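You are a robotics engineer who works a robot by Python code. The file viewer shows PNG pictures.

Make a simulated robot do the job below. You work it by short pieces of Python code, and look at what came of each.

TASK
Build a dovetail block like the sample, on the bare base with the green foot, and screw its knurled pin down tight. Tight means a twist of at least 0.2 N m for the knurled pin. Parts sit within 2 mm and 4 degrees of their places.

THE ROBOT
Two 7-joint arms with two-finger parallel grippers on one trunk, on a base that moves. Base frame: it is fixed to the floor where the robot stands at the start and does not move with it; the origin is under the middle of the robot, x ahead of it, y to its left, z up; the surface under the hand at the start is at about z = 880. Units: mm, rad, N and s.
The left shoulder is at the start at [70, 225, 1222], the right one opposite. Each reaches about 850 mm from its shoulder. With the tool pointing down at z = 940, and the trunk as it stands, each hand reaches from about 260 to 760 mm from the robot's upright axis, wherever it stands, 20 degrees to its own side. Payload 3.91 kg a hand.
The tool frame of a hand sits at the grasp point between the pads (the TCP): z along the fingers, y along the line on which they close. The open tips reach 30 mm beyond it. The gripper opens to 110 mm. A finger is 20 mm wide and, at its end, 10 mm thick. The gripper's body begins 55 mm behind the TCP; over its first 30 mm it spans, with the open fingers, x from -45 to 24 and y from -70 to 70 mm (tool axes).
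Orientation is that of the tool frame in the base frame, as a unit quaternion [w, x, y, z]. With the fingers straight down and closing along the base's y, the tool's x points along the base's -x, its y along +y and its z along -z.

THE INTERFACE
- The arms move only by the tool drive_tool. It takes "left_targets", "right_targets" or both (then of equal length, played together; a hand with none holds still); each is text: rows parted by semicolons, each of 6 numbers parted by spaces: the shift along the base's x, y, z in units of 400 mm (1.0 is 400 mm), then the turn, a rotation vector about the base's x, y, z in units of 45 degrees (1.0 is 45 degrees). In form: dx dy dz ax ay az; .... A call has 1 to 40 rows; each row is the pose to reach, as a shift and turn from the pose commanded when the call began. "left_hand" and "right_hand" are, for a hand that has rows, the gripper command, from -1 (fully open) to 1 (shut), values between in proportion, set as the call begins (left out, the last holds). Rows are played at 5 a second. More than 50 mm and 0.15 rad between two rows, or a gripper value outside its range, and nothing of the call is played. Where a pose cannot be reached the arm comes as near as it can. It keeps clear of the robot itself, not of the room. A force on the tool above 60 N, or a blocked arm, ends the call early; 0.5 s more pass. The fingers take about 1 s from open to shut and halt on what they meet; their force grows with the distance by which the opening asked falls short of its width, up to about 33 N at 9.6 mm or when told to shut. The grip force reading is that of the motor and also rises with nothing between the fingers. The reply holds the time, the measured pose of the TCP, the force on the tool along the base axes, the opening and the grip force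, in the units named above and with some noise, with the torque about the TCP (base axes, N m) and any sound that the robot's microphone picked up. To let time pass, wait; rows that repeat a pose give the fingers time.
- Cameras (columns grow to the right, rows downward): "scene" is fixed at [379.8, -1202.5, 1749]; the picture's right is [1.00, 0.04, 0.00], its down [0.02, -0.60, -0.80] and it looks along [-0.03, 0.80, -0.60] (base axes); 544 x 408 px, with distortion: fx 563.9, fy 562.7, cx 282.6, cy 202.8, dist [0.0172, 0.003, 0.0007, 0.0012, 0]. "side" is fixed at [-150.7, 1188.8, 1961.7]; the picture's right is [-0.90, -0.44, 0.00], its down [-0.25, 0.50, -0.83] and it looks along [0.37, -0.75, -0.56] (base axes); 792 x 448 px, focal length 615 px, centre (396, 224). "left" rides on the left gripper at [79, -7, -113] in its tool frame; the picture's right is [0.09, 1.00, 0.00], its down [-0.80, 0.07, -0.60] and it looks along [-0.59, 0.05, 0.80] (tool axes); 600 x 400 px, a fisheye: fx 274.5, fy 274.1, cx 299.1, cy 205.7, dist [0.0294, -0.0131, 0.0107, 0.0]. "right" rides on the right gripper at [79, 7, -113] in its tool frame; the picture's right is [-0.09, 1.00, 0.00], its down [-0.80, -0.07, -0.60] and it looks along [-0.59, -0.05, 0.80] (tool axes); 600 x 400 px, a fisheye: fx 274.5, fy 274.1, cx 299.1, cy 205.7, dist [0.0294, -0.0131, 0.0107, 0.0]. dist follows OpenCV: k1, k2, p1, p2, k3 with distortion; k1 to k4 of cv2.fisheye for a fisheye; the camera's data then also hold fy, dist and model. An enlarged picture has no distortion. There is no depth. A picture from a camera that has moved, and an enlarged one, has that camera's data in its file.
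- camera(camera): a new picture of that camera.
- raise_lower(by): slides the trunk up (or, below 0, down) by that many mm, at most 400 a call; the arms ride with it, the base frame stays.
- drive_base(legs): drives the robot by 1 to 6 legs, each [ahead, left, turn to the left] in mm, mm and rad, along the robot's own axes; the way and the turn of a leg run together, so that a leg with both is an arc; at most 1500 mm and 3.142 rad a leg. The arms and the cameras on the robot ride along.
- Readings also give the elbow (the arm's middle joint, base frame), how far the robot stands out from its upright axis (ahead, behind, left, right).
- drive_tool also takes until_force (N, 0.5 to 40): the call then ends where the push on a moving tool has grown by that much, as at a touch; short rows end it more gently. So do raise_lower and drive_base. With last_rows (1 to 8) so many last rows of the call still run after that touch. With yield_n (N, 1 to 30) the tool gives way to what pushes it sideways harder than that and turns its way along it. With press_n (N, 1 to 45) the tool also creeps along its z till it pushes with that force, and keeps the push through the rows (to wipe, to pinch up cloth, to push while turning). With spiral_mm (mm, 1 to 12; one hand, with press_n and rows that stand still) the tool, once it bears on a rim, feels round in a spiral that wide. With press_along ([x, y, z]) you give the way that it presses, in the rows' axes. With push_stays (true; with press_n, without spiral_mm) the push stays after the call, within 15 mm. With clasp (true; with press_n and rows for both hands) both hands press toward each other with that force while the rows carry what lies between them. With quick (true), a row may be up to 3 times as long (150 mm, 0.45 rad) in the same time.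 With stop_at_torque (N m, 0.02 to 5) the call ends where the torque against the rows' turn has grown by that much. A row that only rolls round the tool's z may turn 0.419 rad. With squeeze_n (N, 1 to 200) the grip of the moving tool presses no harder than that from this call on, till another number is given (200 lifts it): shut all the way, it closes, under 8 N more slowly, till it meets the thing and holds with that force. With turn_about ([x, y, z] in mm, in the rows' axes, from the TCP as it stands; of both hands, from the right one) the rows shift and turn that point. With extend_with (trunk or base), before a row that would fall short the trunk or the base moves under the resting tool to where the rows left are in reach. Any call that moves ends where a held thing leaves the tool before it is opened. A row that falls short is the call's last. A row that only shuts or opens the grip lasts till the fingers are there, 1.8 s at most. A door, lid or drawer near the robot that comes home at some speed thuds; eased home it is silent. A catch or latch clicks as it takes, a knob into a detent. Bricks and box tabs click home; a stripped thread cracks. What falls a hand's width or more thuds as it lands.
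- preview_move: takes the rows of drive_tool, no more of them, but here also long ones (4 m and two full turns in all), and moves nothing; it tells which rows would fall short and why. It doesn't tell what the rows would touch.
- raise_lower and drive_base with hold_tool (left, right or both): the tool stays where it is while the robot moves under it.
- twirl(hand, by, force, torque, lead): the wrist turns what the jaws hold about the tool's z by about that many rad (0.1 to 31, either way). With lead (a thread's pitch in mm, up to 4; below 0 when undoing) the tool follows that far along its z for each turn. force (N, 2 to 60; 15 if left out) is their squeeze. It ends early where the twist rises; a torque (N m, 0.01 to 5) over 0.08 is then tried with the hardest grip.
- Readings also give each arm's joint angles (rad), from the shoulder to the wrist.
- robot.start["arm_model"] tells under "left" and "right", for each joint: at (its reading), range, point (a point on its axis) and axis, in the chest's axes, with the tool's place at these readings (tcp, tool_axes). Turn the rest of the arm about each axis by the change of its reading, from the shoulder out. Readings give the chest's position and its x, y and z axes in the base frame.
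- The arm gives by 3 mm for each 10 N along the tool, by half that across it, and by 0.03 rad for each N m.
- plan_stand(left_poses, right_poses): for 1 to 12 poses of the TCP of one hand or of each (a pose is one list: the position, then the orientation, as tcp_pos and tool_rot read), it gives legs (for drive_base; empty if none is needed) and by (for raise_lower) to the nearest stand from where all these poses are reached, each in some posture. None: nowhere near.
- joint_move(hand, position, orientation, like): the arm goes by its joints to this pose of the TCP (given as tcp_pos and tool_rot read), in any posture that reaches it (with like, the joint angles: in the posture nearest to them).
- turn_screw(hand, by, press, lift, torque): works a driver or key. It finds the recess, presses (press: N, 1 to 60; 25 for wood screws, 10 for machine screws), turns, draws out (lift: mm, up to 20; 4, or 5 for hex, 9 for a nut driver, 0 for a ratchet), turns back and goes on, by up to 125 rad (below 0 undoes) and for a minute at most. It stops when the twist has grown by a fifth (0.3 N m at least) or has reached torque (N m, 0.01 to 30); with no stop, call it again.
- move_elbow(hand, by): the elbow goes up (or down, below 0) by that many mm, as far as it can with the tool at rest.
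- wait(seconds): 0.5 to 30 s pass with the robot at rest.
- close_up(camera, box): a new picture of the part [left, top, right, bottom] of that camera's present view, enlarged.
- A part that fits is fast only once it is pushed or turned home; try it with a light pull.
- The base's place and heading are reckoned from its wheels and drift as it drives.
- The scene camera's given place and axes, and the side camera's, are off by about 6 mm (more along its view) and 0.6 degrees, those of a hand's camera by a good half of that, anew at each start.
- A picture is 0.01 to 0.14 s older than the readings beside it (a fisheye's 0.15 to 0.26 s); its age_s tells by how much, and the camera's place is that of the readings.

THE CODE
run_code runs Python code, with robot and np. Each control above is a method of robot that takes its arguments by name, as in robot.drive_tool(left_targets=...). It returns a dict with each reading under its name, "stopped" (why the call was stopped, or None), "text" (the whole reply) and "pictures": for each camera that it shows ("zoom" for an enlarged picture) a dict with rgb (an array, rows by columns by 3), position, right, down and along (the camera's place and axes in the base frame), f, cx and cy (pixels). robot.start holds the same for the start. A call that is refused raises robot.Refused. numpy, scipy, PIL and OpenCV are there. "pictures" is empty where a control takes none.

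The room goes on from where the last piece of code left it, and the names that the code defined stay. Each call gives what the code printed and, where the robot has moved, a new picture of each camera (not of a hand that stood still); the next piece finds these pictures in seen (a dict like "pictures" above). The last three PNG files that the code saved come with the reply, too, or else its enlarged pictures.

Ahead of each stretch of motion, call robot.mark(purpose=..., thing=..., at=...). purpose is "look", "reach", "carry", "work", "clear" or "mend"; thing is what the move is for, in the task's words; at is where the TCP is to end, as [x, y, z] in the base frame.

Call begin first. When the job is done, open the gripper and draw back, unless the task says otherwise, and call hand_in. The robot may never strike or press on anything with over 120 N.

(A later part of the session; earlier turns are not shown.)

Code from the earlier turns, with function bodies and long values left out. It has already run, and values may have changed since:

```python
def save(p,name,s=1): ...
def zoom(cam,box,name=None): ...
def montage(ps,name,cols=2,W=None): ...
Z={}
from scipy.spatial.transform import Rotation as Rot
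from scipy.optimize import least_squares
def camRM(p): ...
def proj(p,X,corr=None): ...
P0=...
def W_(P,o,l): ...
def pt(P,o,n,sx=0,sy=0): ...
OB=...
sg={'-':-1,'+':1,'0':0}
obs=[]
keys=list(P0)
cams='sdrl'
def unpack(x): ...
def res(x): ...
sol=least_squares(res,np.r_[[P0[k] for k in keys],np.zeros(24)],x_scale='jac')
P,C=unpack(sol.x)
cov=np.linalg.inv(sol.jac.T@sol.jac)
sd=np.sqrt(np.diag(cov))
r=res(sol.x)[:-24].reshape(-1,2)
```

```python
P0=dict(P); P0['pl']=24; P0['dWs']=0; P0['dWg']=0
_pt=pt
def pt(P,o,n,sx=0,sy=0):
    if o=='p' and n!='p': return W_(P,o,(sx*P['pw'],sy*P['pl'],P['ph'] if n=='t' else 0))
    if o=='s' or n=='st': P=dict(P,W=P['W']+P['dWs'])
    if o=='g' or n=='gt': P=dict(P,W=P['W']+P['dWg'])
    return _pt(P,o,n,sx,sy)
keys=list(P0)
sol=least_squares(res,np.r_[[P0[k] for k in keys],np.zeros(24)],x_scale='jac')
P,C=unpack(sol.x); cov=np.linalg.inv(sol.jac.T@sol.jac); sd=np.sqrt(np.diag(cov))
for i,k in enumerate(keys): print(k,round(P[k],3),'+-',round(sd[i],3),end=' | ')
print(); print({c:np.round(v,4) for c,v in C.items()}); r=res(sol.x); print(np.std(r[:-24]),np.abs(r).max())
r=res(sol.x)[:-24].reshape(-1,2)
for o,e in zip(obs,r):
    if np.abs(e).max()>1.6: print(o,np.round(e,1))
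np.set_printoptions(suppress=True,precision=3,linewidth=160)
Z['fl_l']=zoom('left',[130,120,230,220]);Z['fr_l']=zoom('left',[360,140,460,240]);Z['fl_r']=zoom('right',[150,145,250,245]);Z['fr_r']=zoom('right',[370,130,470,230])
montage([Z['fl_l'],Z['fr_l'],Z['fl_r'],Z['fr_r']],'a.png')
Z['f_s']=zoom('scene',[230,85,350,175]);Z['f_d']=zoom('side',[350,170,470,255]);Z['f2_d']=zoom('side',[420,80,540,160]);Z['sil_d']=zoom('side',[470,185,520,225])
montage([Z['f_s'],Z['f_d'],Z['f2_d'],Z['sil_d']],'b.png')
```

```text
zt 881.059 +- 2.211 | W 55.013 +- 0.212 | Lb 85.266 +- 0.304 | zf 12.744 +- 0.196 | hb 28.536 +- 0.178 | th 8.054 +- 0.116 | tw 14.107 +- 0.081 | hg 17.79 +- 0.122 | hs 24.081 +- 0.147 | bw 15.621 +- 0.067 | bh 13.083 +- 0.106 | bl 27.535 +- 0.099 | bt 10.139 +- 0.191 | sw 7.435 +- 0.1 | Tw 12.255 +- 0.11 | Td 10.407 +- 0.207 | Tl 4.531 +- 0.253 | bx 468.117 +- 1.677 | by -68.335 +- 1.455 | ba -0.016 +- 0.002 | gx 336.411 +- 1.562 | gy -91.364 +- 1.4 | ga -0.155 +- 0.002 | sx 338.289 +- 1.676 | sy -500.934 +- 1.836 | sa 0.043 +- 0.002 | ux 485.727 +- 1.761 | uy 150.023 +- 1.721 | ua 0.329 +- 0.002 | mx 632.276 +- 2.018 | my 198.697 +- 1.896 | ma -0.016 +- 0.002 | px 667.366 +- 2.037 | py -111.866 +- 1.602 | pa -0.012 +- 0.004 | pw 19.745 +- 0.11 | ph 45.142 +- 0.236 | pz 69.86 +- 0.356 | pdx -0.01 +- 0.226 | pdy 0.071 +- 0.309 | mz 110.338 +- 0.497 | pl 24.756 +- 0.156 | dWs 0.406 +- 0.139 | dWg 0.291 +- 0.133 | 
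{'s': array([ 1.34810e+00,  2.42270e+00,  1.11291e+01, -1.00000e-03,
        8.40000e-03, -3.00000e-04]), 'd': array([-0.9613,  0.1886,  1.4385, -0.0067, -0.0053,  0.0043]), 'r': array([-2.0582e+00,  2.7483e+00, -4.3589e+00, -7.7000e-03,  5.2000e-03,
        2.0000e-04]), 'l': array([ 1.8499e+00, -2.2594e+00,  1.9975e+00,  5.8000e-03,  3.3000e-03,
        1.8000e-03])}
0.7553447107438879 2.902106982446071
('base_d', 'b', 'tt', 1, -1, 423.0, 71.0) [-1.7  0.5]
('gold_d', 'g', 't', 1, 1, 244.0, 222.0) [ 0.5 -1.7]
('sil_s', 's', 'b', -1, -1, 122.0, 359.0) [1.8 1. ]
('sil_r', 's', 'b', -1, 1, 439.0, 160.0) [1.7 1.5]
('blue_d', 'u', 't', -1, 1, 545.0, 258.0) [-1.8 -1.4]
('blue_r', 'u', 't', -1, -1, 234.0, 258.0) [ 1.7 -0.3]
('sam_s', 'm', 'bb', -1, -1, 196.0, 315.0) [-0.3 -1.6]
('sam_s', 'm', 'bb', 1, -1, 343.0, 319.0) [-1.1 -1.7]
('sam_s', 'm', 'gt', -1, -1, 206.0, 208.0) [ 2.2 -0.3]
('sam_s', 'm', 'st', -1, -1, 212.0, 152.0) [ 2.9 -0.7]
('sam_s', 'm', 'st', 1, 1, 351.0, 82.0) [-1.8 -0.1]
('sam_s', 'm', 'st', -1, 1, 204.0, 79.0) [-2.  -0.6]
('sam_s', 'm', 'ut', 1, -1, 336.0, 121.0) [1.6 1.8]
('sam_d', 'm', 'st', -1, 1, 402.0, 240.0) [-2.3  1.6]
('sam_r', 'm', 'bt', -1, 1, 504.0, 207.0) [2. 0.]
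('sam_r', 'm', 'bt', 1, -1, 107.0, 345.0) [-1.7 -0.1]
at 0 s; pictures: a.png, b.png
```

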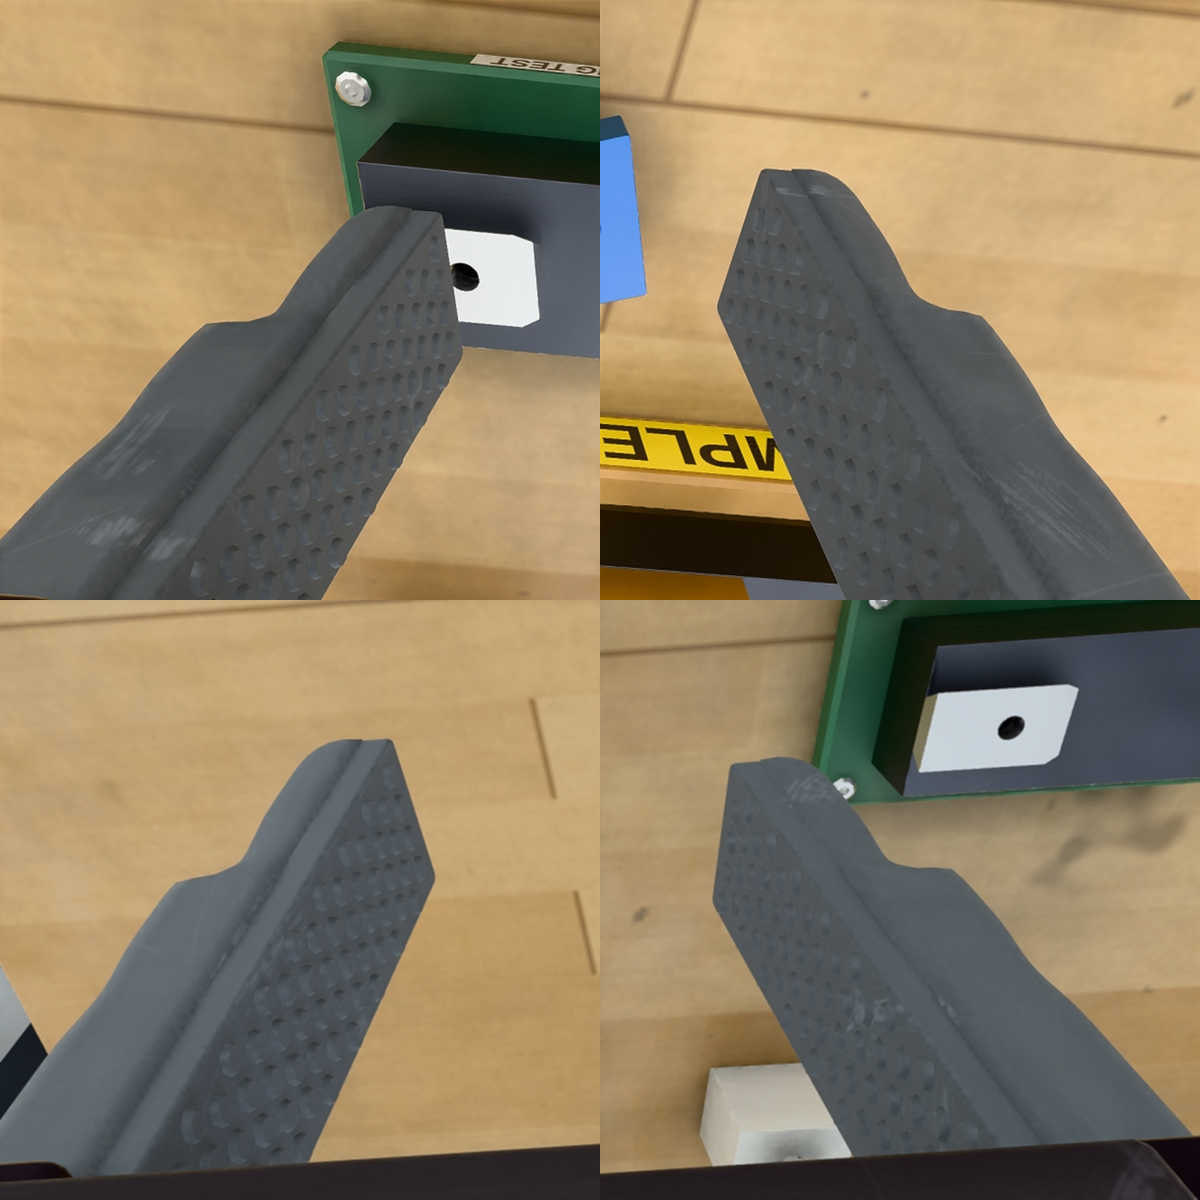

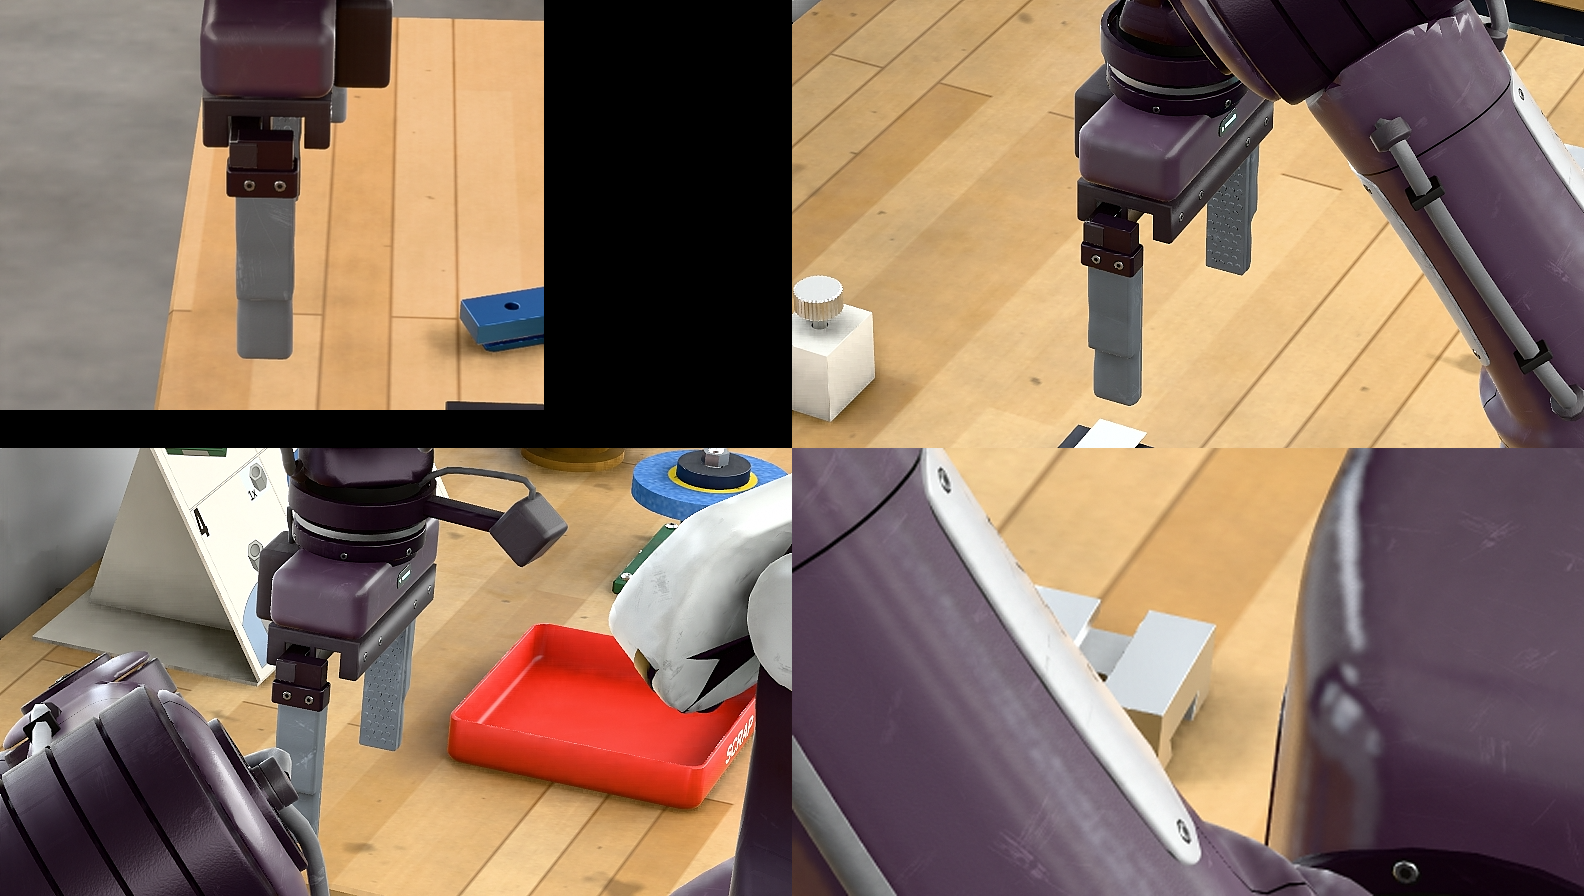

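```python
def Rq(q): return Rot.from_quat([q[1],q[2],q[3],q[0]])
def Rdown(yaw): return Rot.from_euler('z',yaw)*Rot.from_quat([0,1,0,0])
S0=robot.start
FO=[('fl_l','left',1,-1,442,212),('fl_l','left',-1,-1,463,356),('fr_l','left',1,1,164,169),('fr_l','left',-1,1,116,309),
    ('fl_r','right',1,-1,390,139),('fl_r','right',-1,-1,435,279),('fr_r','right',1,1,130,163),('fr_r','right',-1,1,112,301)]
for h in ['left','right']:
    Rt=Rq(S0[h+'_tool_rot']); p=S0['pictures'][h]
    print(h,Rt.inv().apply(p['position']-np.array(S0[h+'_tcp_pos'])),Rt.inv().apply(camRM(p)))
print(S0['left_tool_rot'],S0['left_tcp_pos'])
def fpt(h,a,b,fw=10,fz=30): return np.array(S0[h+'_tcp_pos'])+Rq(S0[h+'_tool_rot']).apply([fw*a,55*b,fz])
for k,h,a,b,u,v in FO: print(k,proj(Z[k],fpt(h,a,b))[0]-[u,v],proj(Z[k],fpt(h,a,b),C[k[-1]])[0]-[u,v])
def rows_txt(poses,p0,R0):
    return '; '.join(' '.join('%.6f'%v for v in np.r_[(np.array(p)-p0)/400,(R*R0.inv()).as_rotvec()/(np.pi/4)]) for p,R in poses)
def prev(h,wps,S):
    p0=np.array(S[h+'_tcp_pos']); 
    y0=(Rq(S[h+'_tool_rot'])*Rdown(0).inv()).as_rotvec()[2]
    t='; '.join(' '.join('%.5f'%v for v in np.r_[(np.array(w[:3])-p0)/400,0,0,(w[3]-y0)/(np.pi/4)]) for w in wps)
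    r=robot.preview_move(**{h+'_targets':t}); print(r['text'])
prev('left',[(336,-91,980,-.155),(336,-91,914,-.155),(336,-91,980,-.155),(469,-10,990,1.555),(469,-10,955,1.555),(468,-68,955,1.555),(468,-68,1030,1.555),(486,150,1000,.33),(486,150,922,.33),(486,150,1030,.33),(469,-15,1030,1.555),(469,-15,995,1.555),(468,-68,995,1.555)],S0)
prev('right',[(338,-501,980,.043),(338,-501,914,.043),(338,-501,1000,.043),(380,-280,1020,1.6),(415,-68,1000,3.125),(415,-68,973,3.125),(468,-68,973,3.125),(468,-68,1050,3.125),(667,-112,1050,1.57),(667,-112,968,1.57),(667,-112,1080,1.57),(468,-68,1080,1.57),(468,-68,1010,1.57)],S0)
```

```text
left [  79.028   -5.172 -113.853] [[ 0.088  0.996  0.001]
 [-0.8    0.071 -0.595]
 [-0.593  0.052  0.803]]
right [  78.927    8.327 -113.326] [[-0.087  0.996  0.001]
 [-0.8   -0.069 -0.595]
 [-0.593 -0.053  0.803]]
[-0.001, 0.0, 1.0, 0.001] [371.9, 51.0, 1143.2]
fl_l [24.125  3.151] [ 7.185 10.217]
fl_l [22.675  3.181] [ 7.558 11.003]
fr_l [-12.472  -0.245] [-16.769   8.88 ]
fr_l [-9.815  0.874] [-14.581  10.753]
fl_r [-38.186  -3.472] [ 1.525 -9.592]
fl_r [-34.228   3.305] [ 1.602 -5.793]
fr_r [-29.163  -0.418] [-17.736  -5.14 ]
fr_r [-29.297   6.664] [-17.426  -0.861]
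every row is in reach
right hand would fall short: row 5, 6, 7, 8, 9, 10, 11, 12, 13 (row 5: joint 1, 2 at its end (1 is at the shoulder); short by 40.0 mm and 0.279 rad; another posture of the arm reaches the last pose; with extend_with the robot looks for a place from which the rows are in reach)
at 0 s; pictures: scene, side
```

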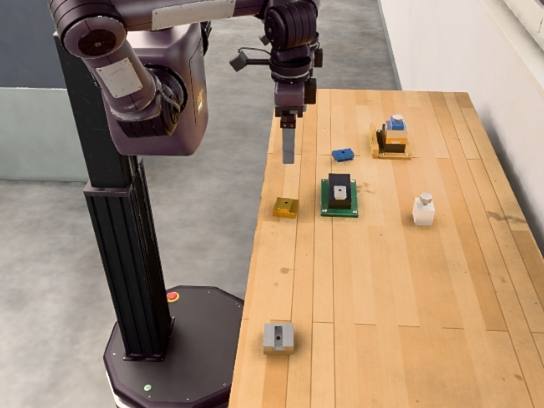

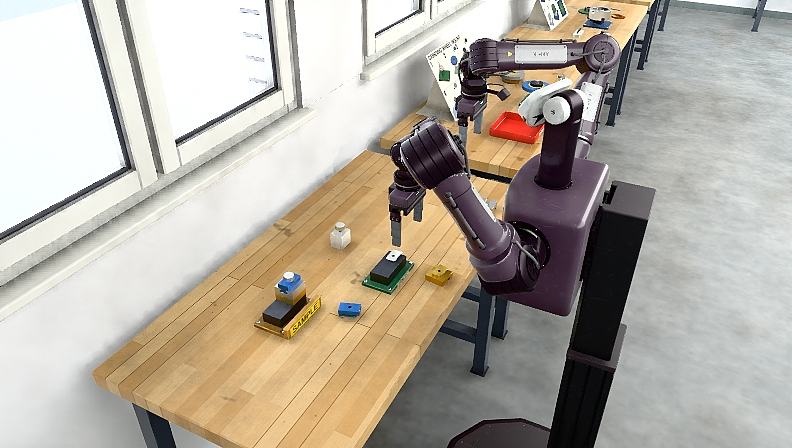

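```python
for i in range(4):
    r=robot.camera(camera='left'); p=r['pictures']['left']; print(p['position'],p['right'],p['along'],r.get('left_tcp_pos'),r.get('left_tool_rot'))
print(r['text'])
AM=S0['arm_model']
def fk(h,q,S):
    m=AM[h]; R=Rot.identity(); t=np.zeros(3); pts=[]
    for i in range(7):
        p=np.array(m['point'][i]); a=np.array(m['axis'][i]); a=a/np.linalg.norm(a); pts.append(R.apply(p)+t)
        Ri=Rot.from_rotvec(a*(q[i]-m['at'][i])); t=R.apply(p-Ri.apply(p))+t; R=R*Ri
    Cx=np.array(S['chest axes']).T; c=np.array(S['chest position'])
    return Cx@(R.apply(m['tcp'])+t)+c, Rot.from_matrix(Cx@R.as_matrix()@np.array(m['tool_axes']).T), np.array(pts)@Cx.T+c
for h in ['left','right']:
    a=fk(h,S0[h+'_joint angles'],S0); print(a[0],a[1].as_quat(),S0[h+'_tcp_pos'])
```

```text
[ 293.1   45.6 1257.2] [-0.088  0.996  0.002] [ 0.591  0.053 -0.804] None None
[ 293.1   45.6 1257.2] [-0.088  0.996  0.002] [ 0.591  0.053 -0.804] None None
[ 293.1   45.6 1257.2] [-0.088  0.996  0.002] [ 0.591  0.053 -0.804] None None
[ 293.1   45.6 1257.2] [-0.088  0.996  0.002] [ 0.591  0.053 -0.804] None None
taken
[ 369.749   53.603 1145.133] [-0.     1.     0.001  0.001] [371.9, 51.0, 1143.2]
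[ 350.332 -313.015 1238.99 ] [0.001 1.    0.001 0.002] [352.1, -315.2, 1236.0]
at 0 s; pictures: none, as the robot has not moved
```

```python
from scipy.interpolate import PchipInterpolator, BSpline
S=S0; LOG=[]
cmd={h:[np.array(S0[h+'_tcp_pos'],float),Rq(S0[h+'_tool_rot'])] for h in ['left','right']}
def yaw_of(R): 
    v=R.apply([0,1,0]); return np.arctan2(-v[0],v[1])
def grip_val(w): return float(np.clip(1-2*w/110,-1,1))
def show(r,h):
    R=Rq(r[h+'_tool_rot'])
    print(h,'t',r['time_s'],'pos',r[h+'_tcp_pos'],'yaw %.4f'%yaw_of(R),'z',R.apply([0,0,1])[:2].round(4),'F',r[h+'_contact_force'],'T',r[h+'_torque'],'w',r[h+'_width'],'g',r[h+'_grasp_force'],'stop',r['stopped'])
    print('   q',r[h+'_joint angles'],'elb',r[h+'_elbow'],'cmd',cmd[h][0].round(2),'%.4f'%yaw_of(cmd[h][1]))
    ex=[l for l in r['text'].split('\n') if not l.startswith(('left_','right_','time_s','trunk','robot x','stands','chest'))]
    if ex: print('   ',ex)
def path(h,ctrl,Rend=None,dyaw=None,v=170,w=0.62,turn=(0,1),nmin=3,n=None):
    """smooth curve (B-spline with these control points) from the commanded pose; eased timing"""
    p0,R0=cmd[h]; c=np.array([p0]+[np.array(x,float) for x in ctrl]); k=min(2,len(c)-1)
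    t=np.r_[[0]*k,np.linspace(0,1,len(c)-k+1),[1]*k]; sp=BSpline(t,c,k); u=np.linspace(0,1,400); X=sp(u)
    s=np.r_[0,np.cumsum(np.linalg.norm(np.diff(X,axis=0),axis=1))]; L=max(s[-1],1e-6); f=s/L if s[-1]>1e-3 else u
    if Rend is None: Rend=R0
    if dyaw is None: dyaw=(yaw_of(Rend)-yaw_of(R0)+np.pi)%(2*np.pi)-np.pi
    rest=(Rend*(Rot.from_euler('z',dyaw)*R0).inv()).as_rotvec()
    g=np.clip((f-turn[0])/(turn[1]-turn[0]),0,1); g=0.5*g+0.5*g*g*(3-2*g)
    ang=abs(dyaw)+np.linalg.norm(rest)
    T=np.r_[0,np.cumsum(np.maximum(np.diff(s)/v,np.diff(g)*ang/w)+1e-9)]
    if n is None: n=max(nmin,int(np.ceil(T[-1]*5))+2)
    sp_=np.minimum(1,np.minimum(np.arange(1,n+1),np.arange(n,0,-1))/3.0); tt=np.cumsum(sp_)/sp_.sum()*T[-1]
    out=[]
    for x in tt:
        gi=np.interp(x,T,g); out.append((np.array([np.interp(x,T,X[:,j]) for j in range(3)]),Rot.from_rotvec(rest*gi)*Rot.from_euler('z',dyaw*gi)*R0))
    return out
def play(pl,grip=None,quiet=False,**kw):
    global S
    a={h+'_targets':rows_txt(ps,*cmd[h]) for h,ps in pl.items()}
    for h,g in (grip or {}).items(): a[h+'_hand']=g
    r=robot.drive_tool(**a,**kw); S=r; LOG.append(r)
    for h,ps in pl.items():
        if r['stopped'] or 'press_n' in kw or 'yield_n' in kw: cmd[h]=[np.array(r[h+'_tcp_pos'],float),ps[-1][1] if not r['stopped'] else cmd[h][1] if (ps[-1][1]*cmd[h][1].inv()).magnitude()<1e-3 else Rq(r[h+'_tool_rot'])]
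        else: cmd[h]=[np.array(ps[-1][0],float),ps[-1][1]]
        if not quiet: show(r,h)
    return r
def pv(pl): print(robot.preview_move(**{h+'_targets':rows_txt(ps,*cmd[h]) for h,ps in pl.items()})['text'])
tgt=[336.4,-91.4,965]
pl={'left':path('left',[[336.4,-91.4,1050],tgt],Rdown(-0.155))}
print(len(pl['left'])); pv(pl)
robot.mark(purpose='reach',thing='gold dovetail block',at=[336.4,-91.4,914])
r=play(pl,{'left':grip_val(76)})
print(r['text']); print(r['pictures'].keys())
```

```text
10
every row is in reach
left t 3.2 pos [334.3, -90.3, 965.7] yaw -0.1502 z [-0.002  0.   ] F [-1.3, -0.5, 1.6] T [-0.03, -0.02, -0.02] w 75.8 g 0.1 stop None
   q [2.262, -0.183, -2.082, 1.881, -0.761, 0.463, -2.782] elb [302.8, 153.5, 1401.3] cmd [336.4 -91.4 965. ] -0.1550
    ["left joints allow a turn about the tool's z of: [0.175, -5.934]"]
time_s: 3.2
left_tcp_pos: [334.3, -90.3, 965.7]
left_tool_rot: [-0.001, 0.075, 0.997, 0.0]
left_contact_force: [-1.3, -0.5, 1.6]
left_torque: [-0.03, -0.02, -0.02]
left_width: 75.8
left_grasp_force: 0.1
left_joint angles: [2.262, -0.183, -2.082, 1.881, -0.761, 0.463, -2.782]
left_elbow: [302.8, 153.5, 1401.3]
right_tcp_pos: [352.4, -315.4, 1236.3]
right_tool_rot: [-0.001, 0.0, 1.0, 0.002]
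right_contact_force: [0.4, 0.5, -1.1]
right_torque: [0.01, -0.03, 0.05]
right_width: 109.9
right_grasp_force: 0.0
right_joint angles: [0.112, 2.491, 0.367, 2.019, -1.464, 1.019, 2.21]
right_elbow: [61.1, -401.7, 1465.0]
left joints allow a turn about the tool's z of: [0.175, -5.934]
trunk travel left (down, up): [-717.0, 223.0]
robot x, y, heading: [-1.1, 2.0, -0.004]
stands out: [405.0, 265.0, 287.0, 482.0]
chest position: [3.1, -0.8, 1222.5]
chest axes: [[1.0, 0.0, -0.0029], [0.0, 1.0, 0.0017], [0.0029, -0.0017, 1.0]]
dict_keys([])
at 3 s; pictures: scene, left, side
```

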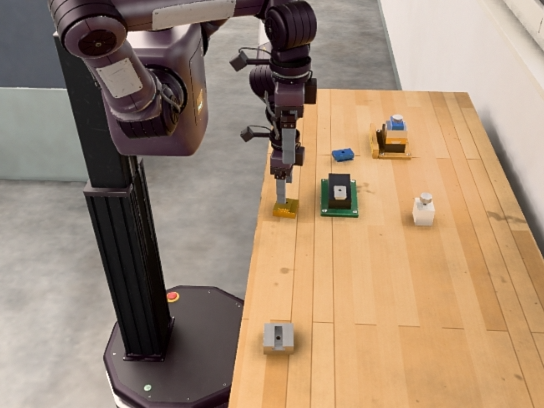

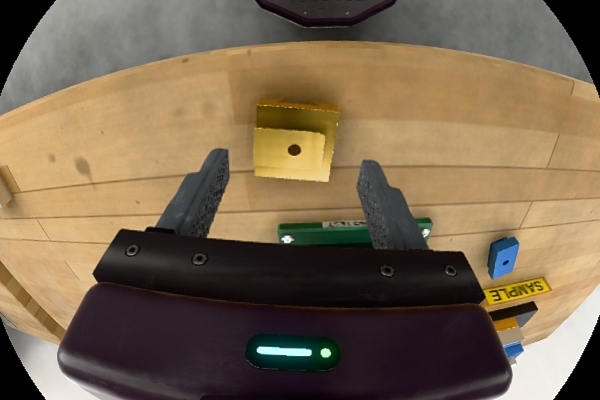

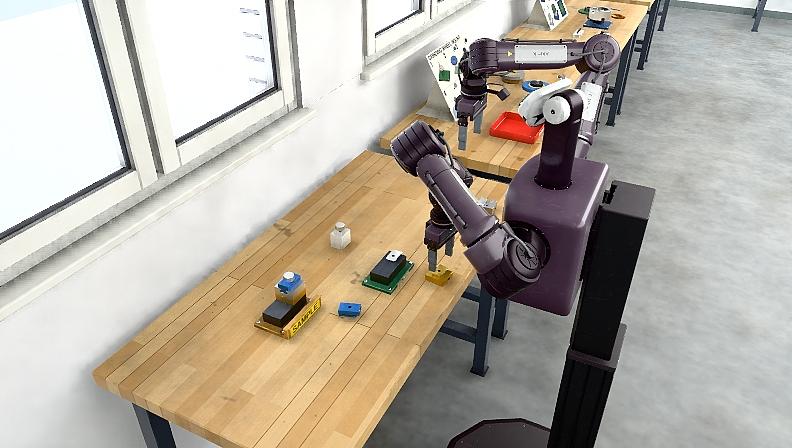

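```python
ST={}
def Zm(key,cam,box):
    Z[key]=zoom(cam,box); ST[key]=S; return Z[key]
for k in Z: ST[k]=S0
Zm('g1_l','left',[240,88,350,198]);Zm('f1a_l','left',[175,135,245,205]);Zm('f1b_l','left',[340,145,410,215]);Zm('b1_l','left',[470,225,535,290])
montage([Z[k] for k in ['g1_l','f1a_l','f1b_l','b1_l']],'a.png')
Zm('g1_s','scene',[250,175,320,228]);Zm('g1_d','side',[400,240,485,292]);montage([Z['g1_s'],Z['g1_d']],'b.png')
def camtool(p,S,h):
    Rt=Rq(S[h+'_tool_rot']); print(h,Rt.inv().apply(p['position']-np.array(S[h+'_tcp_pos'])),Rt.inv().apply(camRM(p)).round(4).tolist())
camtool(Z['g1_l'],S,'left')
```

```text
left [  78.259   -7.677 -113.543] [[0.0888, 0.9961, -0.0007], [-0.7994, 0.0708, -0.5967], [-0.5943, 0.0535, 0.8025]]
at 3 s; pictures: a.png, b.png
```

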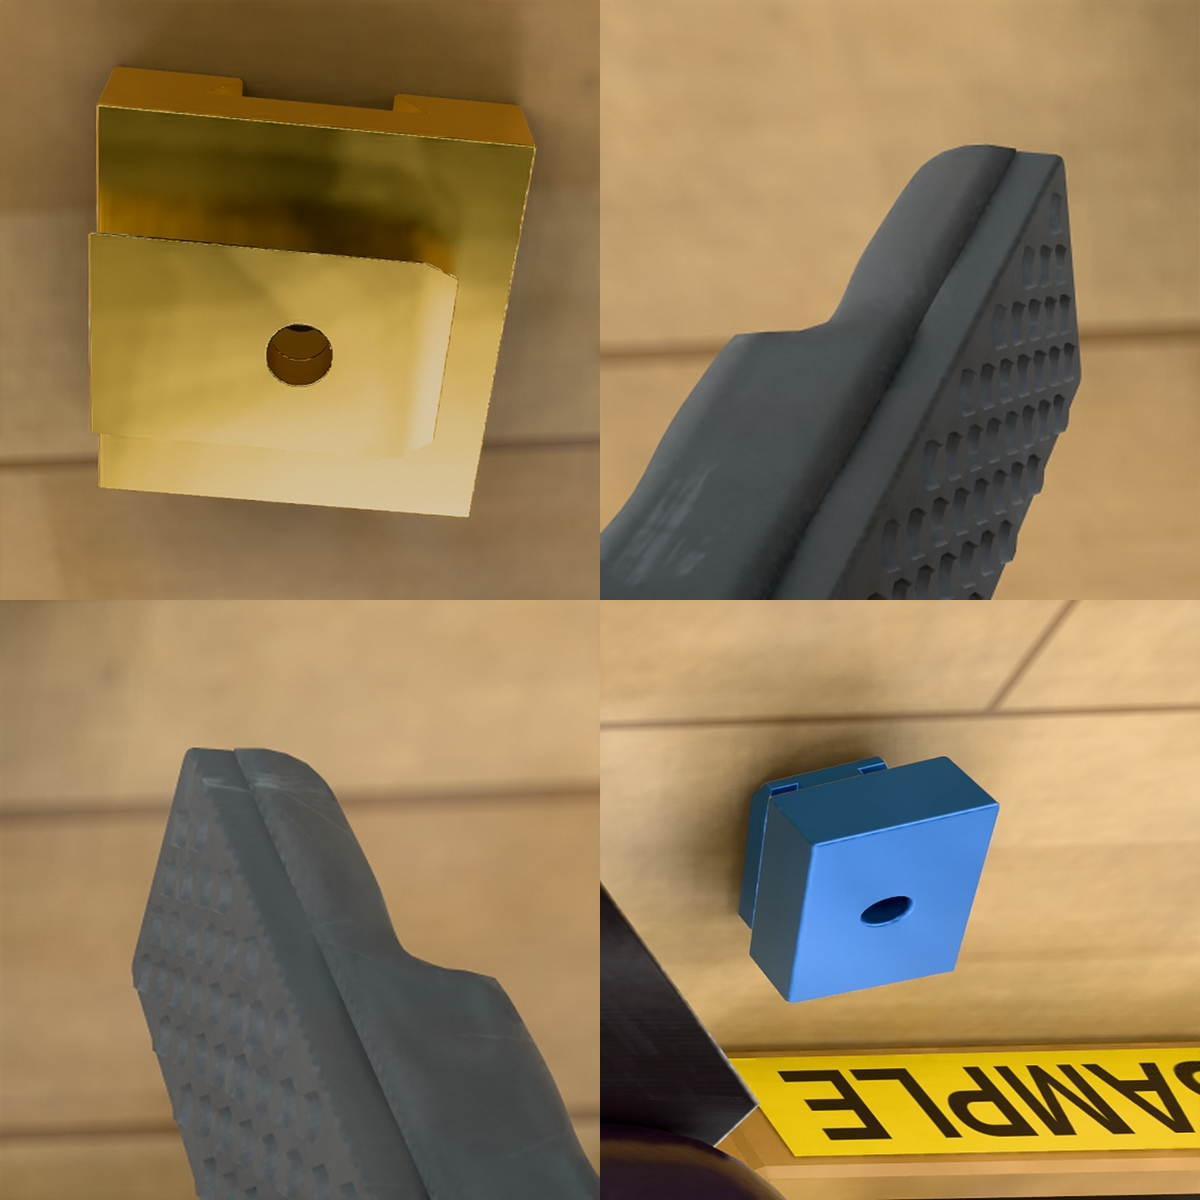

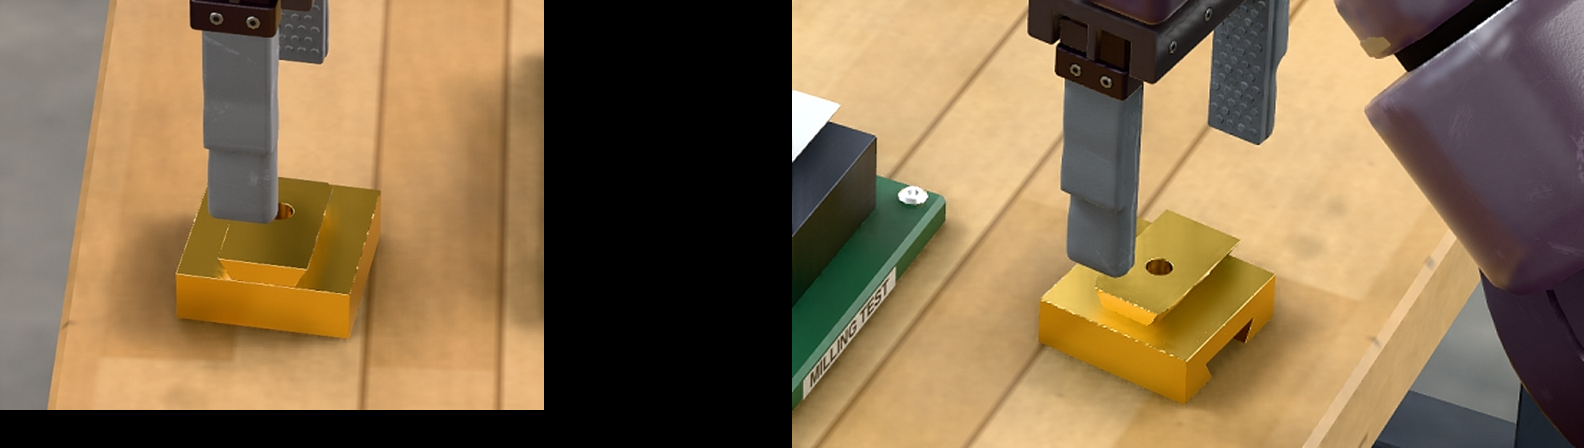

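```python
def orth(M): u,s,vt=np.linalg.svd(np.array(M,float)); return u@vt
MOUNT={'l':(np.array([78.8,-6.9,-113.4]),orth([[0.0872,0.9962,0],[-0.8003,0.0700,-0.5955],[-0.5932,0.0519,0.8034]])),
       'r':(np.array([78.8,6.9,-113.4]),orth([[-0.0872,0.9962,0],[-0.8003,-0.0700,-0.5955],[-0.5932,-0.0519,0.8034]]))}
def tool_of(k):
    p=Z[k]; m,M=MOUNT[k[-1]]; Rt=camRM(p).T@M; return p['position']-Rt@m, Rot.from_matrix(Rt)
for k in ['gold_l','gold_r','g1_l']: t=tool_of(k); print(k,t[0],yaw_of(t[1]),t[1].apply([0,0,1]))
def addobs(k,o,s):
    for e in s.split(';'):
        n,u,v=e.split(); obs.append((k,o,n[:-2],sg[n[-2]],sg[n[-1]],float(u),float(v)))
addobs('g1_l','g',"t-- 98 105;t-+ 536 147;t++ 469 517;t+- 100 487;b-- 115 66;b-+ 521 105;tt-- 90 233;tt+- 92 433;h00 299.5 355")
addobs('b1_l','u',"t-- 212 244;t-+ 401 203;t++ 354 371;t+- 189 403;b-- 171 198;b-+ 347 156;b+- 150 357;h00 286 311")
FO2=[(k,a,b,110,u,v) for k,h,a,b,u,v in FO]+[('f1a_l',1,-1,75.8,463,156),('f1a_l',-1,-1,75.8,481,378),('f1b_l',1,1,75.8,187,147),('f1b_l',-1,1,75.8,132,367)]
VIEW={k:(k[-1],ST[k]['time_s']) for k in Z}
P0=dict(P,fw=10,fz=30,fy=0)
def bundle(verbose=True):
    global P,C,V,keys
    keys=list(P0); VIEW={k:(k[-1],ST[k]['time_s']) for k in Z}
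    views=sorted({VIEW[o[0]] for o in obs if o[0][-1] in 'lr'}); nk=len(keys)
    def up(x): return dict(zip(keys,x[:nk])),{c:x[nk+6*i:nk+6*i+6] for i,c in enumerate(cams)},{v:x[nk+24+6*i:nk+30+6*i] for i,v in enumerate(views)}
    byk={}
    for o in obs: byk.setdefault(o[0],[]).append(o)
    TO={k:tool_of(k) for k in {f[0] for f in FO2}}
    def rs(x):
        P,C,V=up(x); r=[]
        for k,L in byk.items():
            X=np.array([pt(P,o,n,a,b) for _,o,n,a,b,u,v in L]); r+=list((proj(Z[k],X,C[k[-1]]+V.get(VIEW[k],0))-[l[5:] for l in L]).ravel())
        for k,a,b,w,u,v in FO2:
            t,R=TO[k]; r+=list((proj(Z[k],t+R.apply([P['fw']*a,(w/2+P['fy'])*b,P['fz']]),C[k[-1]])[0]-[u,v])/2.5)
        r+=[(P['fw']-10)/.7,(P['fz']-29.7)/.5,P['fy']/.5]
        for c in cams: r+=list(C[c]/([4,4,8,.007,.007,.007] if c in 'sd' else [2,2,3.5,.004,.004,.004]))
        for v in views: r+=list(V[v]/[.6,.6,.6,.0015,.0015,.0015])
        return np.array(r)
    x0=np.r_[[P.get(k,P0[k]) for k in keys],np.concatenate([C[c] for c in cams]),np.zeros(6*len(views))]
    sol=least_squares(rs,x0,x_scale='jac'); P,C,V=up(sol.x); sd=np.sqrt(np.diag(np.linalg.pinv(sol.jac.T@sol.jac)))
    if verbose:
        for i,k in enumerate(keys): print(k,round(P[k],4),'±',round(sd[i],3),end=' | ')
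        print(); print({c:np.round(v,4).tolist() for c,v in C.items()}); print({c:np.round(v,4).tolist() for c,v in V.items()}); print(np.std(sol.fun),np.abs(sol.fun).max())
    return sol
sol=bundle()
```

```text
gold_l [ 371.651   52.719 1143.641] 0.0007473082229706999 [-0.002  0.001 -1.   ]
gold_r [ 351.943 -313.859 1235.913] 0.00015711477607465566 [-0.002  0.001 -1.   ]
g1_l [334.898 -90.961 965.958] -0.14857877725272794 [-0.     0.001 -1.   ]
zt 880.1028 ± 1.268 | W 55.0321 ± 0.16 | Lb 85.3127 ± 0.209 | zf 12.7538 ± 0.189 | hb 28.543 ± 0.161 | th 8.054 ± 0.104 | tw 14.1444 ± 0.063 | hg 17.8263 ± 0.109 | hs 24.1113 ± 0.128 | bw 15.6703 ± 0.048 | bh 12.9334 ± 0.084 | bl 27.5657 ± 0.069 | bt 10.2367 ± 0.178 | sw 7.4387 ± 0.098 | Tw 12.2635 ± 0.105 | Td 10.4222 ± 0.205 | Tl 4.5398 ± 0.253 | bx 469.0709 ± 0.787 | by -68.2718 ± 0.469 | ba -0.0172 ± 0.002 | gx 337.2615 ± 0.67 | gy -91.176 ± 0.419 | ga -0.1556 ± 0.002 | sx 338.6147 ± 0.803 | sy -500.8489 ± 0.861 | sa 0.0415 ± 0.002 | ux 486.9377 ± 0.876 | uy 150.1044 ± 0.711 | ua 0.3274 ± 0.002 | mx 633.6266 ± 1.085 | my 198.6518 ± 0.873 | ma -0.0168 ± 0.002 | px 668.391 ± 1.085 | py -112.0079 ± 0.656 | pa -0.013 ± 0.004 | pw 19.7577 ± 0.098 | ph 45.1764 ± 0.207 | pz 69.9154 ± 0.309 | pdx -0.0213 ± 0.226 | pdy 0.0743 ± 0.309 | mz 110.3834 ± 0.398 | pl 24.7628 ± 0.143 | dWs 0.4112 ± 0.139 | dWg 0.3274 ± 0.131 | fw 9.6163 ± 0.099 | fz 29.6711 ± 0.482 | fy 0.6834 ± 0.293 | 
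{'s': [0.6819, 2.5823, 11.0802, -0.0006, 0.0073, -0.001], 'd': [-2.8987, 0.4143, 1.3018, -0.0065, -0.006, 0.0037], 'r': [-1.7368, 1.7267, -3.2336, -0.0069, 0.0054, -0.0011], 'l': [3.2717, -0.5397, 3.6182, 0.0038, 0.0048, 0.0009]}
{('l', 0.0): [-0.4249, -0.6756, -0.1036, 0.0002, 0.0011, 0.0004], ('l', 3.2): [0.5283, -0.161, 0.1703, -0.0005, -0.0002, -0.0004], ('r', 0.0): [-0.053, 0.7813, -0.2273, -0.0003, 0.0006, 0.0003]}
0.7606859204847078 2.9374690712621714
at 3 s; pictures: none, as the robot has not moved
```

```python
r=play({'left':path('left',[[338.8,-92.0,935],[338.8,-92.0,912.7]],Rdown(-0.159),v=100)})
def hold(h,n=1): return [(cmd[h][0].copy(),cmd[h][1])]*n
r=play({'left':hold('left')},{'left':1})
Zm('g2_l','left',[225,105,375,255]); save(Z['g2_l'],'a.png',1.5)
t=tool_of('g2_l'); print(t[0],yaw_of(t[1]),t[1].apply([0,0,1]))
```

```text
left t 4.7 pos [337.9, -90.7, 912.8] yaw -0.1581 z [0.    0.004] F [-0.1, 0.3, 0.7] T [0.02, -0.01, 0.0] w 75.8 g 0.1 stop None
   q [2.149, -0.255, -2.176, 1.831, -0.716, 0.365, -2.8] elb [315.7, 133.2, 1368.7] cmd [338.8 -92.  912.7] -0.1590
    ["left joints allow a turn about the tool's z of: [0.175, -6.109]"]
left t 6.0 pos [337.4, -89.2, 914.2] yaw -0.1601 z [-0.002  0.   ] F [-0.1, -2.6, 2.2] T [0.13, -0.16, -0.03] w 55.9 g 32.4 stop None
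   q [2.149, -0.248, -2.176, 1.836, -0.712, 0.363, -2.801] elb [316.6, 135.3, 1368.6] cmd [338.8 -92.  912.7] -0.1590
    ["left joints allow a turn about the tool's z of: [0.175, -6.109]"]
[335.209 -90.911 913.673] -0.15980914383807443 [-0.004 -0.002 -1.   ]
at 6 s; pictures: scene, left, side, a.png
```

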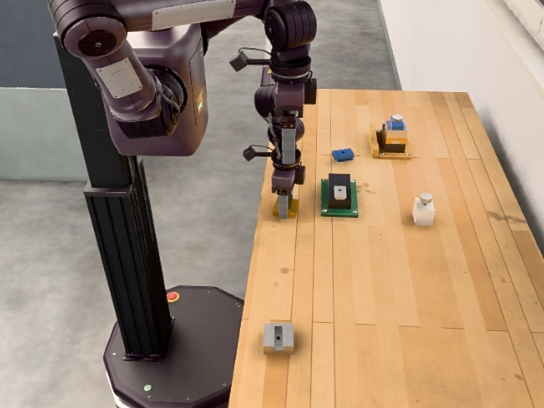

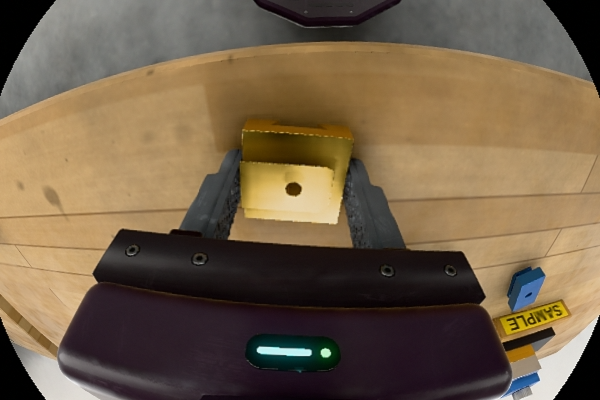

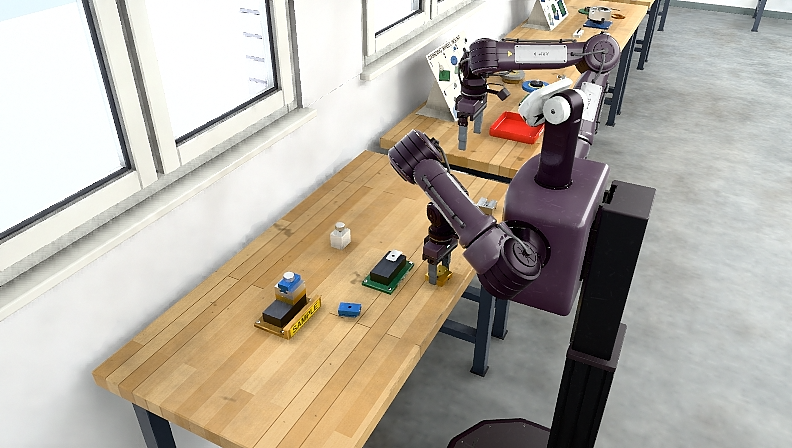

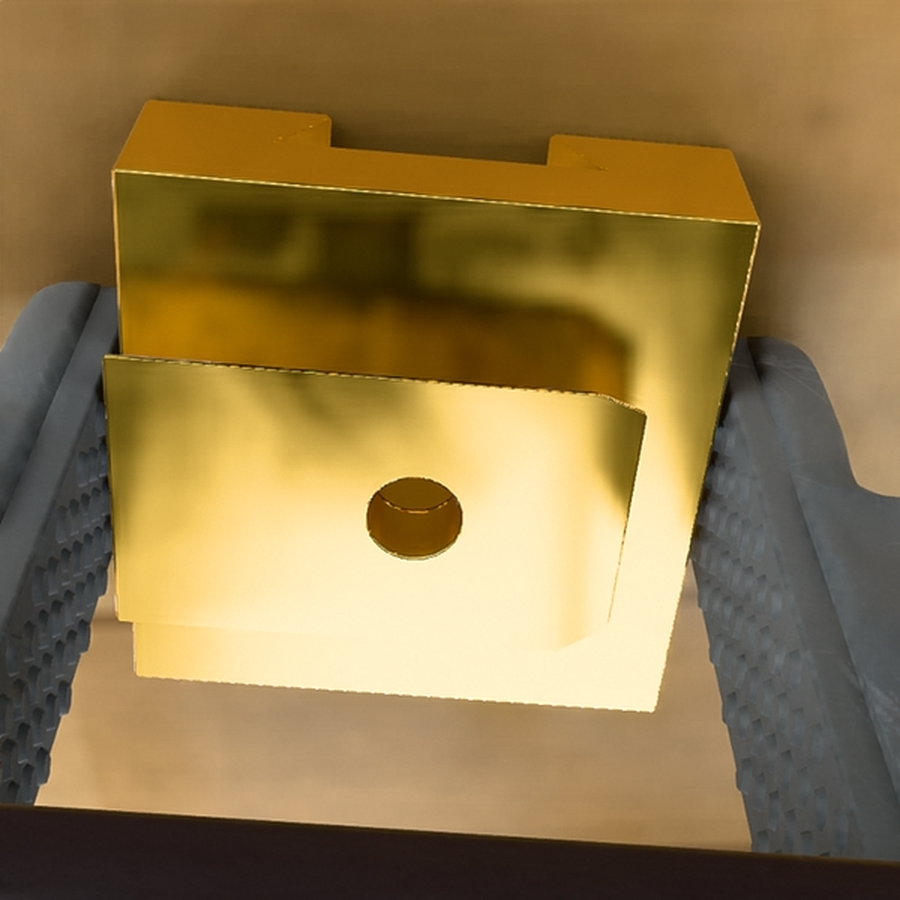

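```python
YA=np.pi/2+P['ba']
pl={'left':path('left',[[338.8,-92,985],[420,-20,990],[471.4,-12.0,988],[471.4,-12.0,958]],Rdown(YA-0.001),turn=(0.1,0.85),w=0.64)}
print(len(pl['left'])); pv(pl)
robot.mark(purpose='carry',thing='gold dovetail block',at=[470,-11,954])
r=play(pl)
Zm('g3_l','left',[205,15,395,205]); save(Z['g3_l'],'a.png',2)
Zm('g3_s','scene',[305,155,375,215]);Zm('g3_d','side',[350,235,425,290]);montage([Z['g3_s'],Z['g3_d']],'b.png')
t=tool_of('g3_l'); print(t[0],yaw_of(t[1]),t[1].apply([0,0,1]))
```

```text
18
every row is in reach
left t 8.1 pos [381.1, -51.9, 989.4] yaw 0.6618 z [0. 0.] F [-1.1, 0.0, -0.6] T [0.01, 0.03, -0.02] w 6.4 g 0.0 stop stopped in row 9 (left hand): the held thing left the tool; the commanded pose is now the measured one
   q [2.194, -0.009, -2.059, 1.855, -0.93, 0.464, -2.187] elb [316.4, 203.9, 1390.1] cmd [381.1 -51.9 989.4] 0.6618
    ["left joints allow a turn about the tool's z of: [1.047, -5.411]", 'stopped in row 9 (left hand): the held thing left the tool; the commanded pose is now the measured one']
[379.555 -53.091 988.784] 0.6625193878270054 [-0. -0. -1.]
at 8 s; pictures: scene, left, side, a.png, b.png
```

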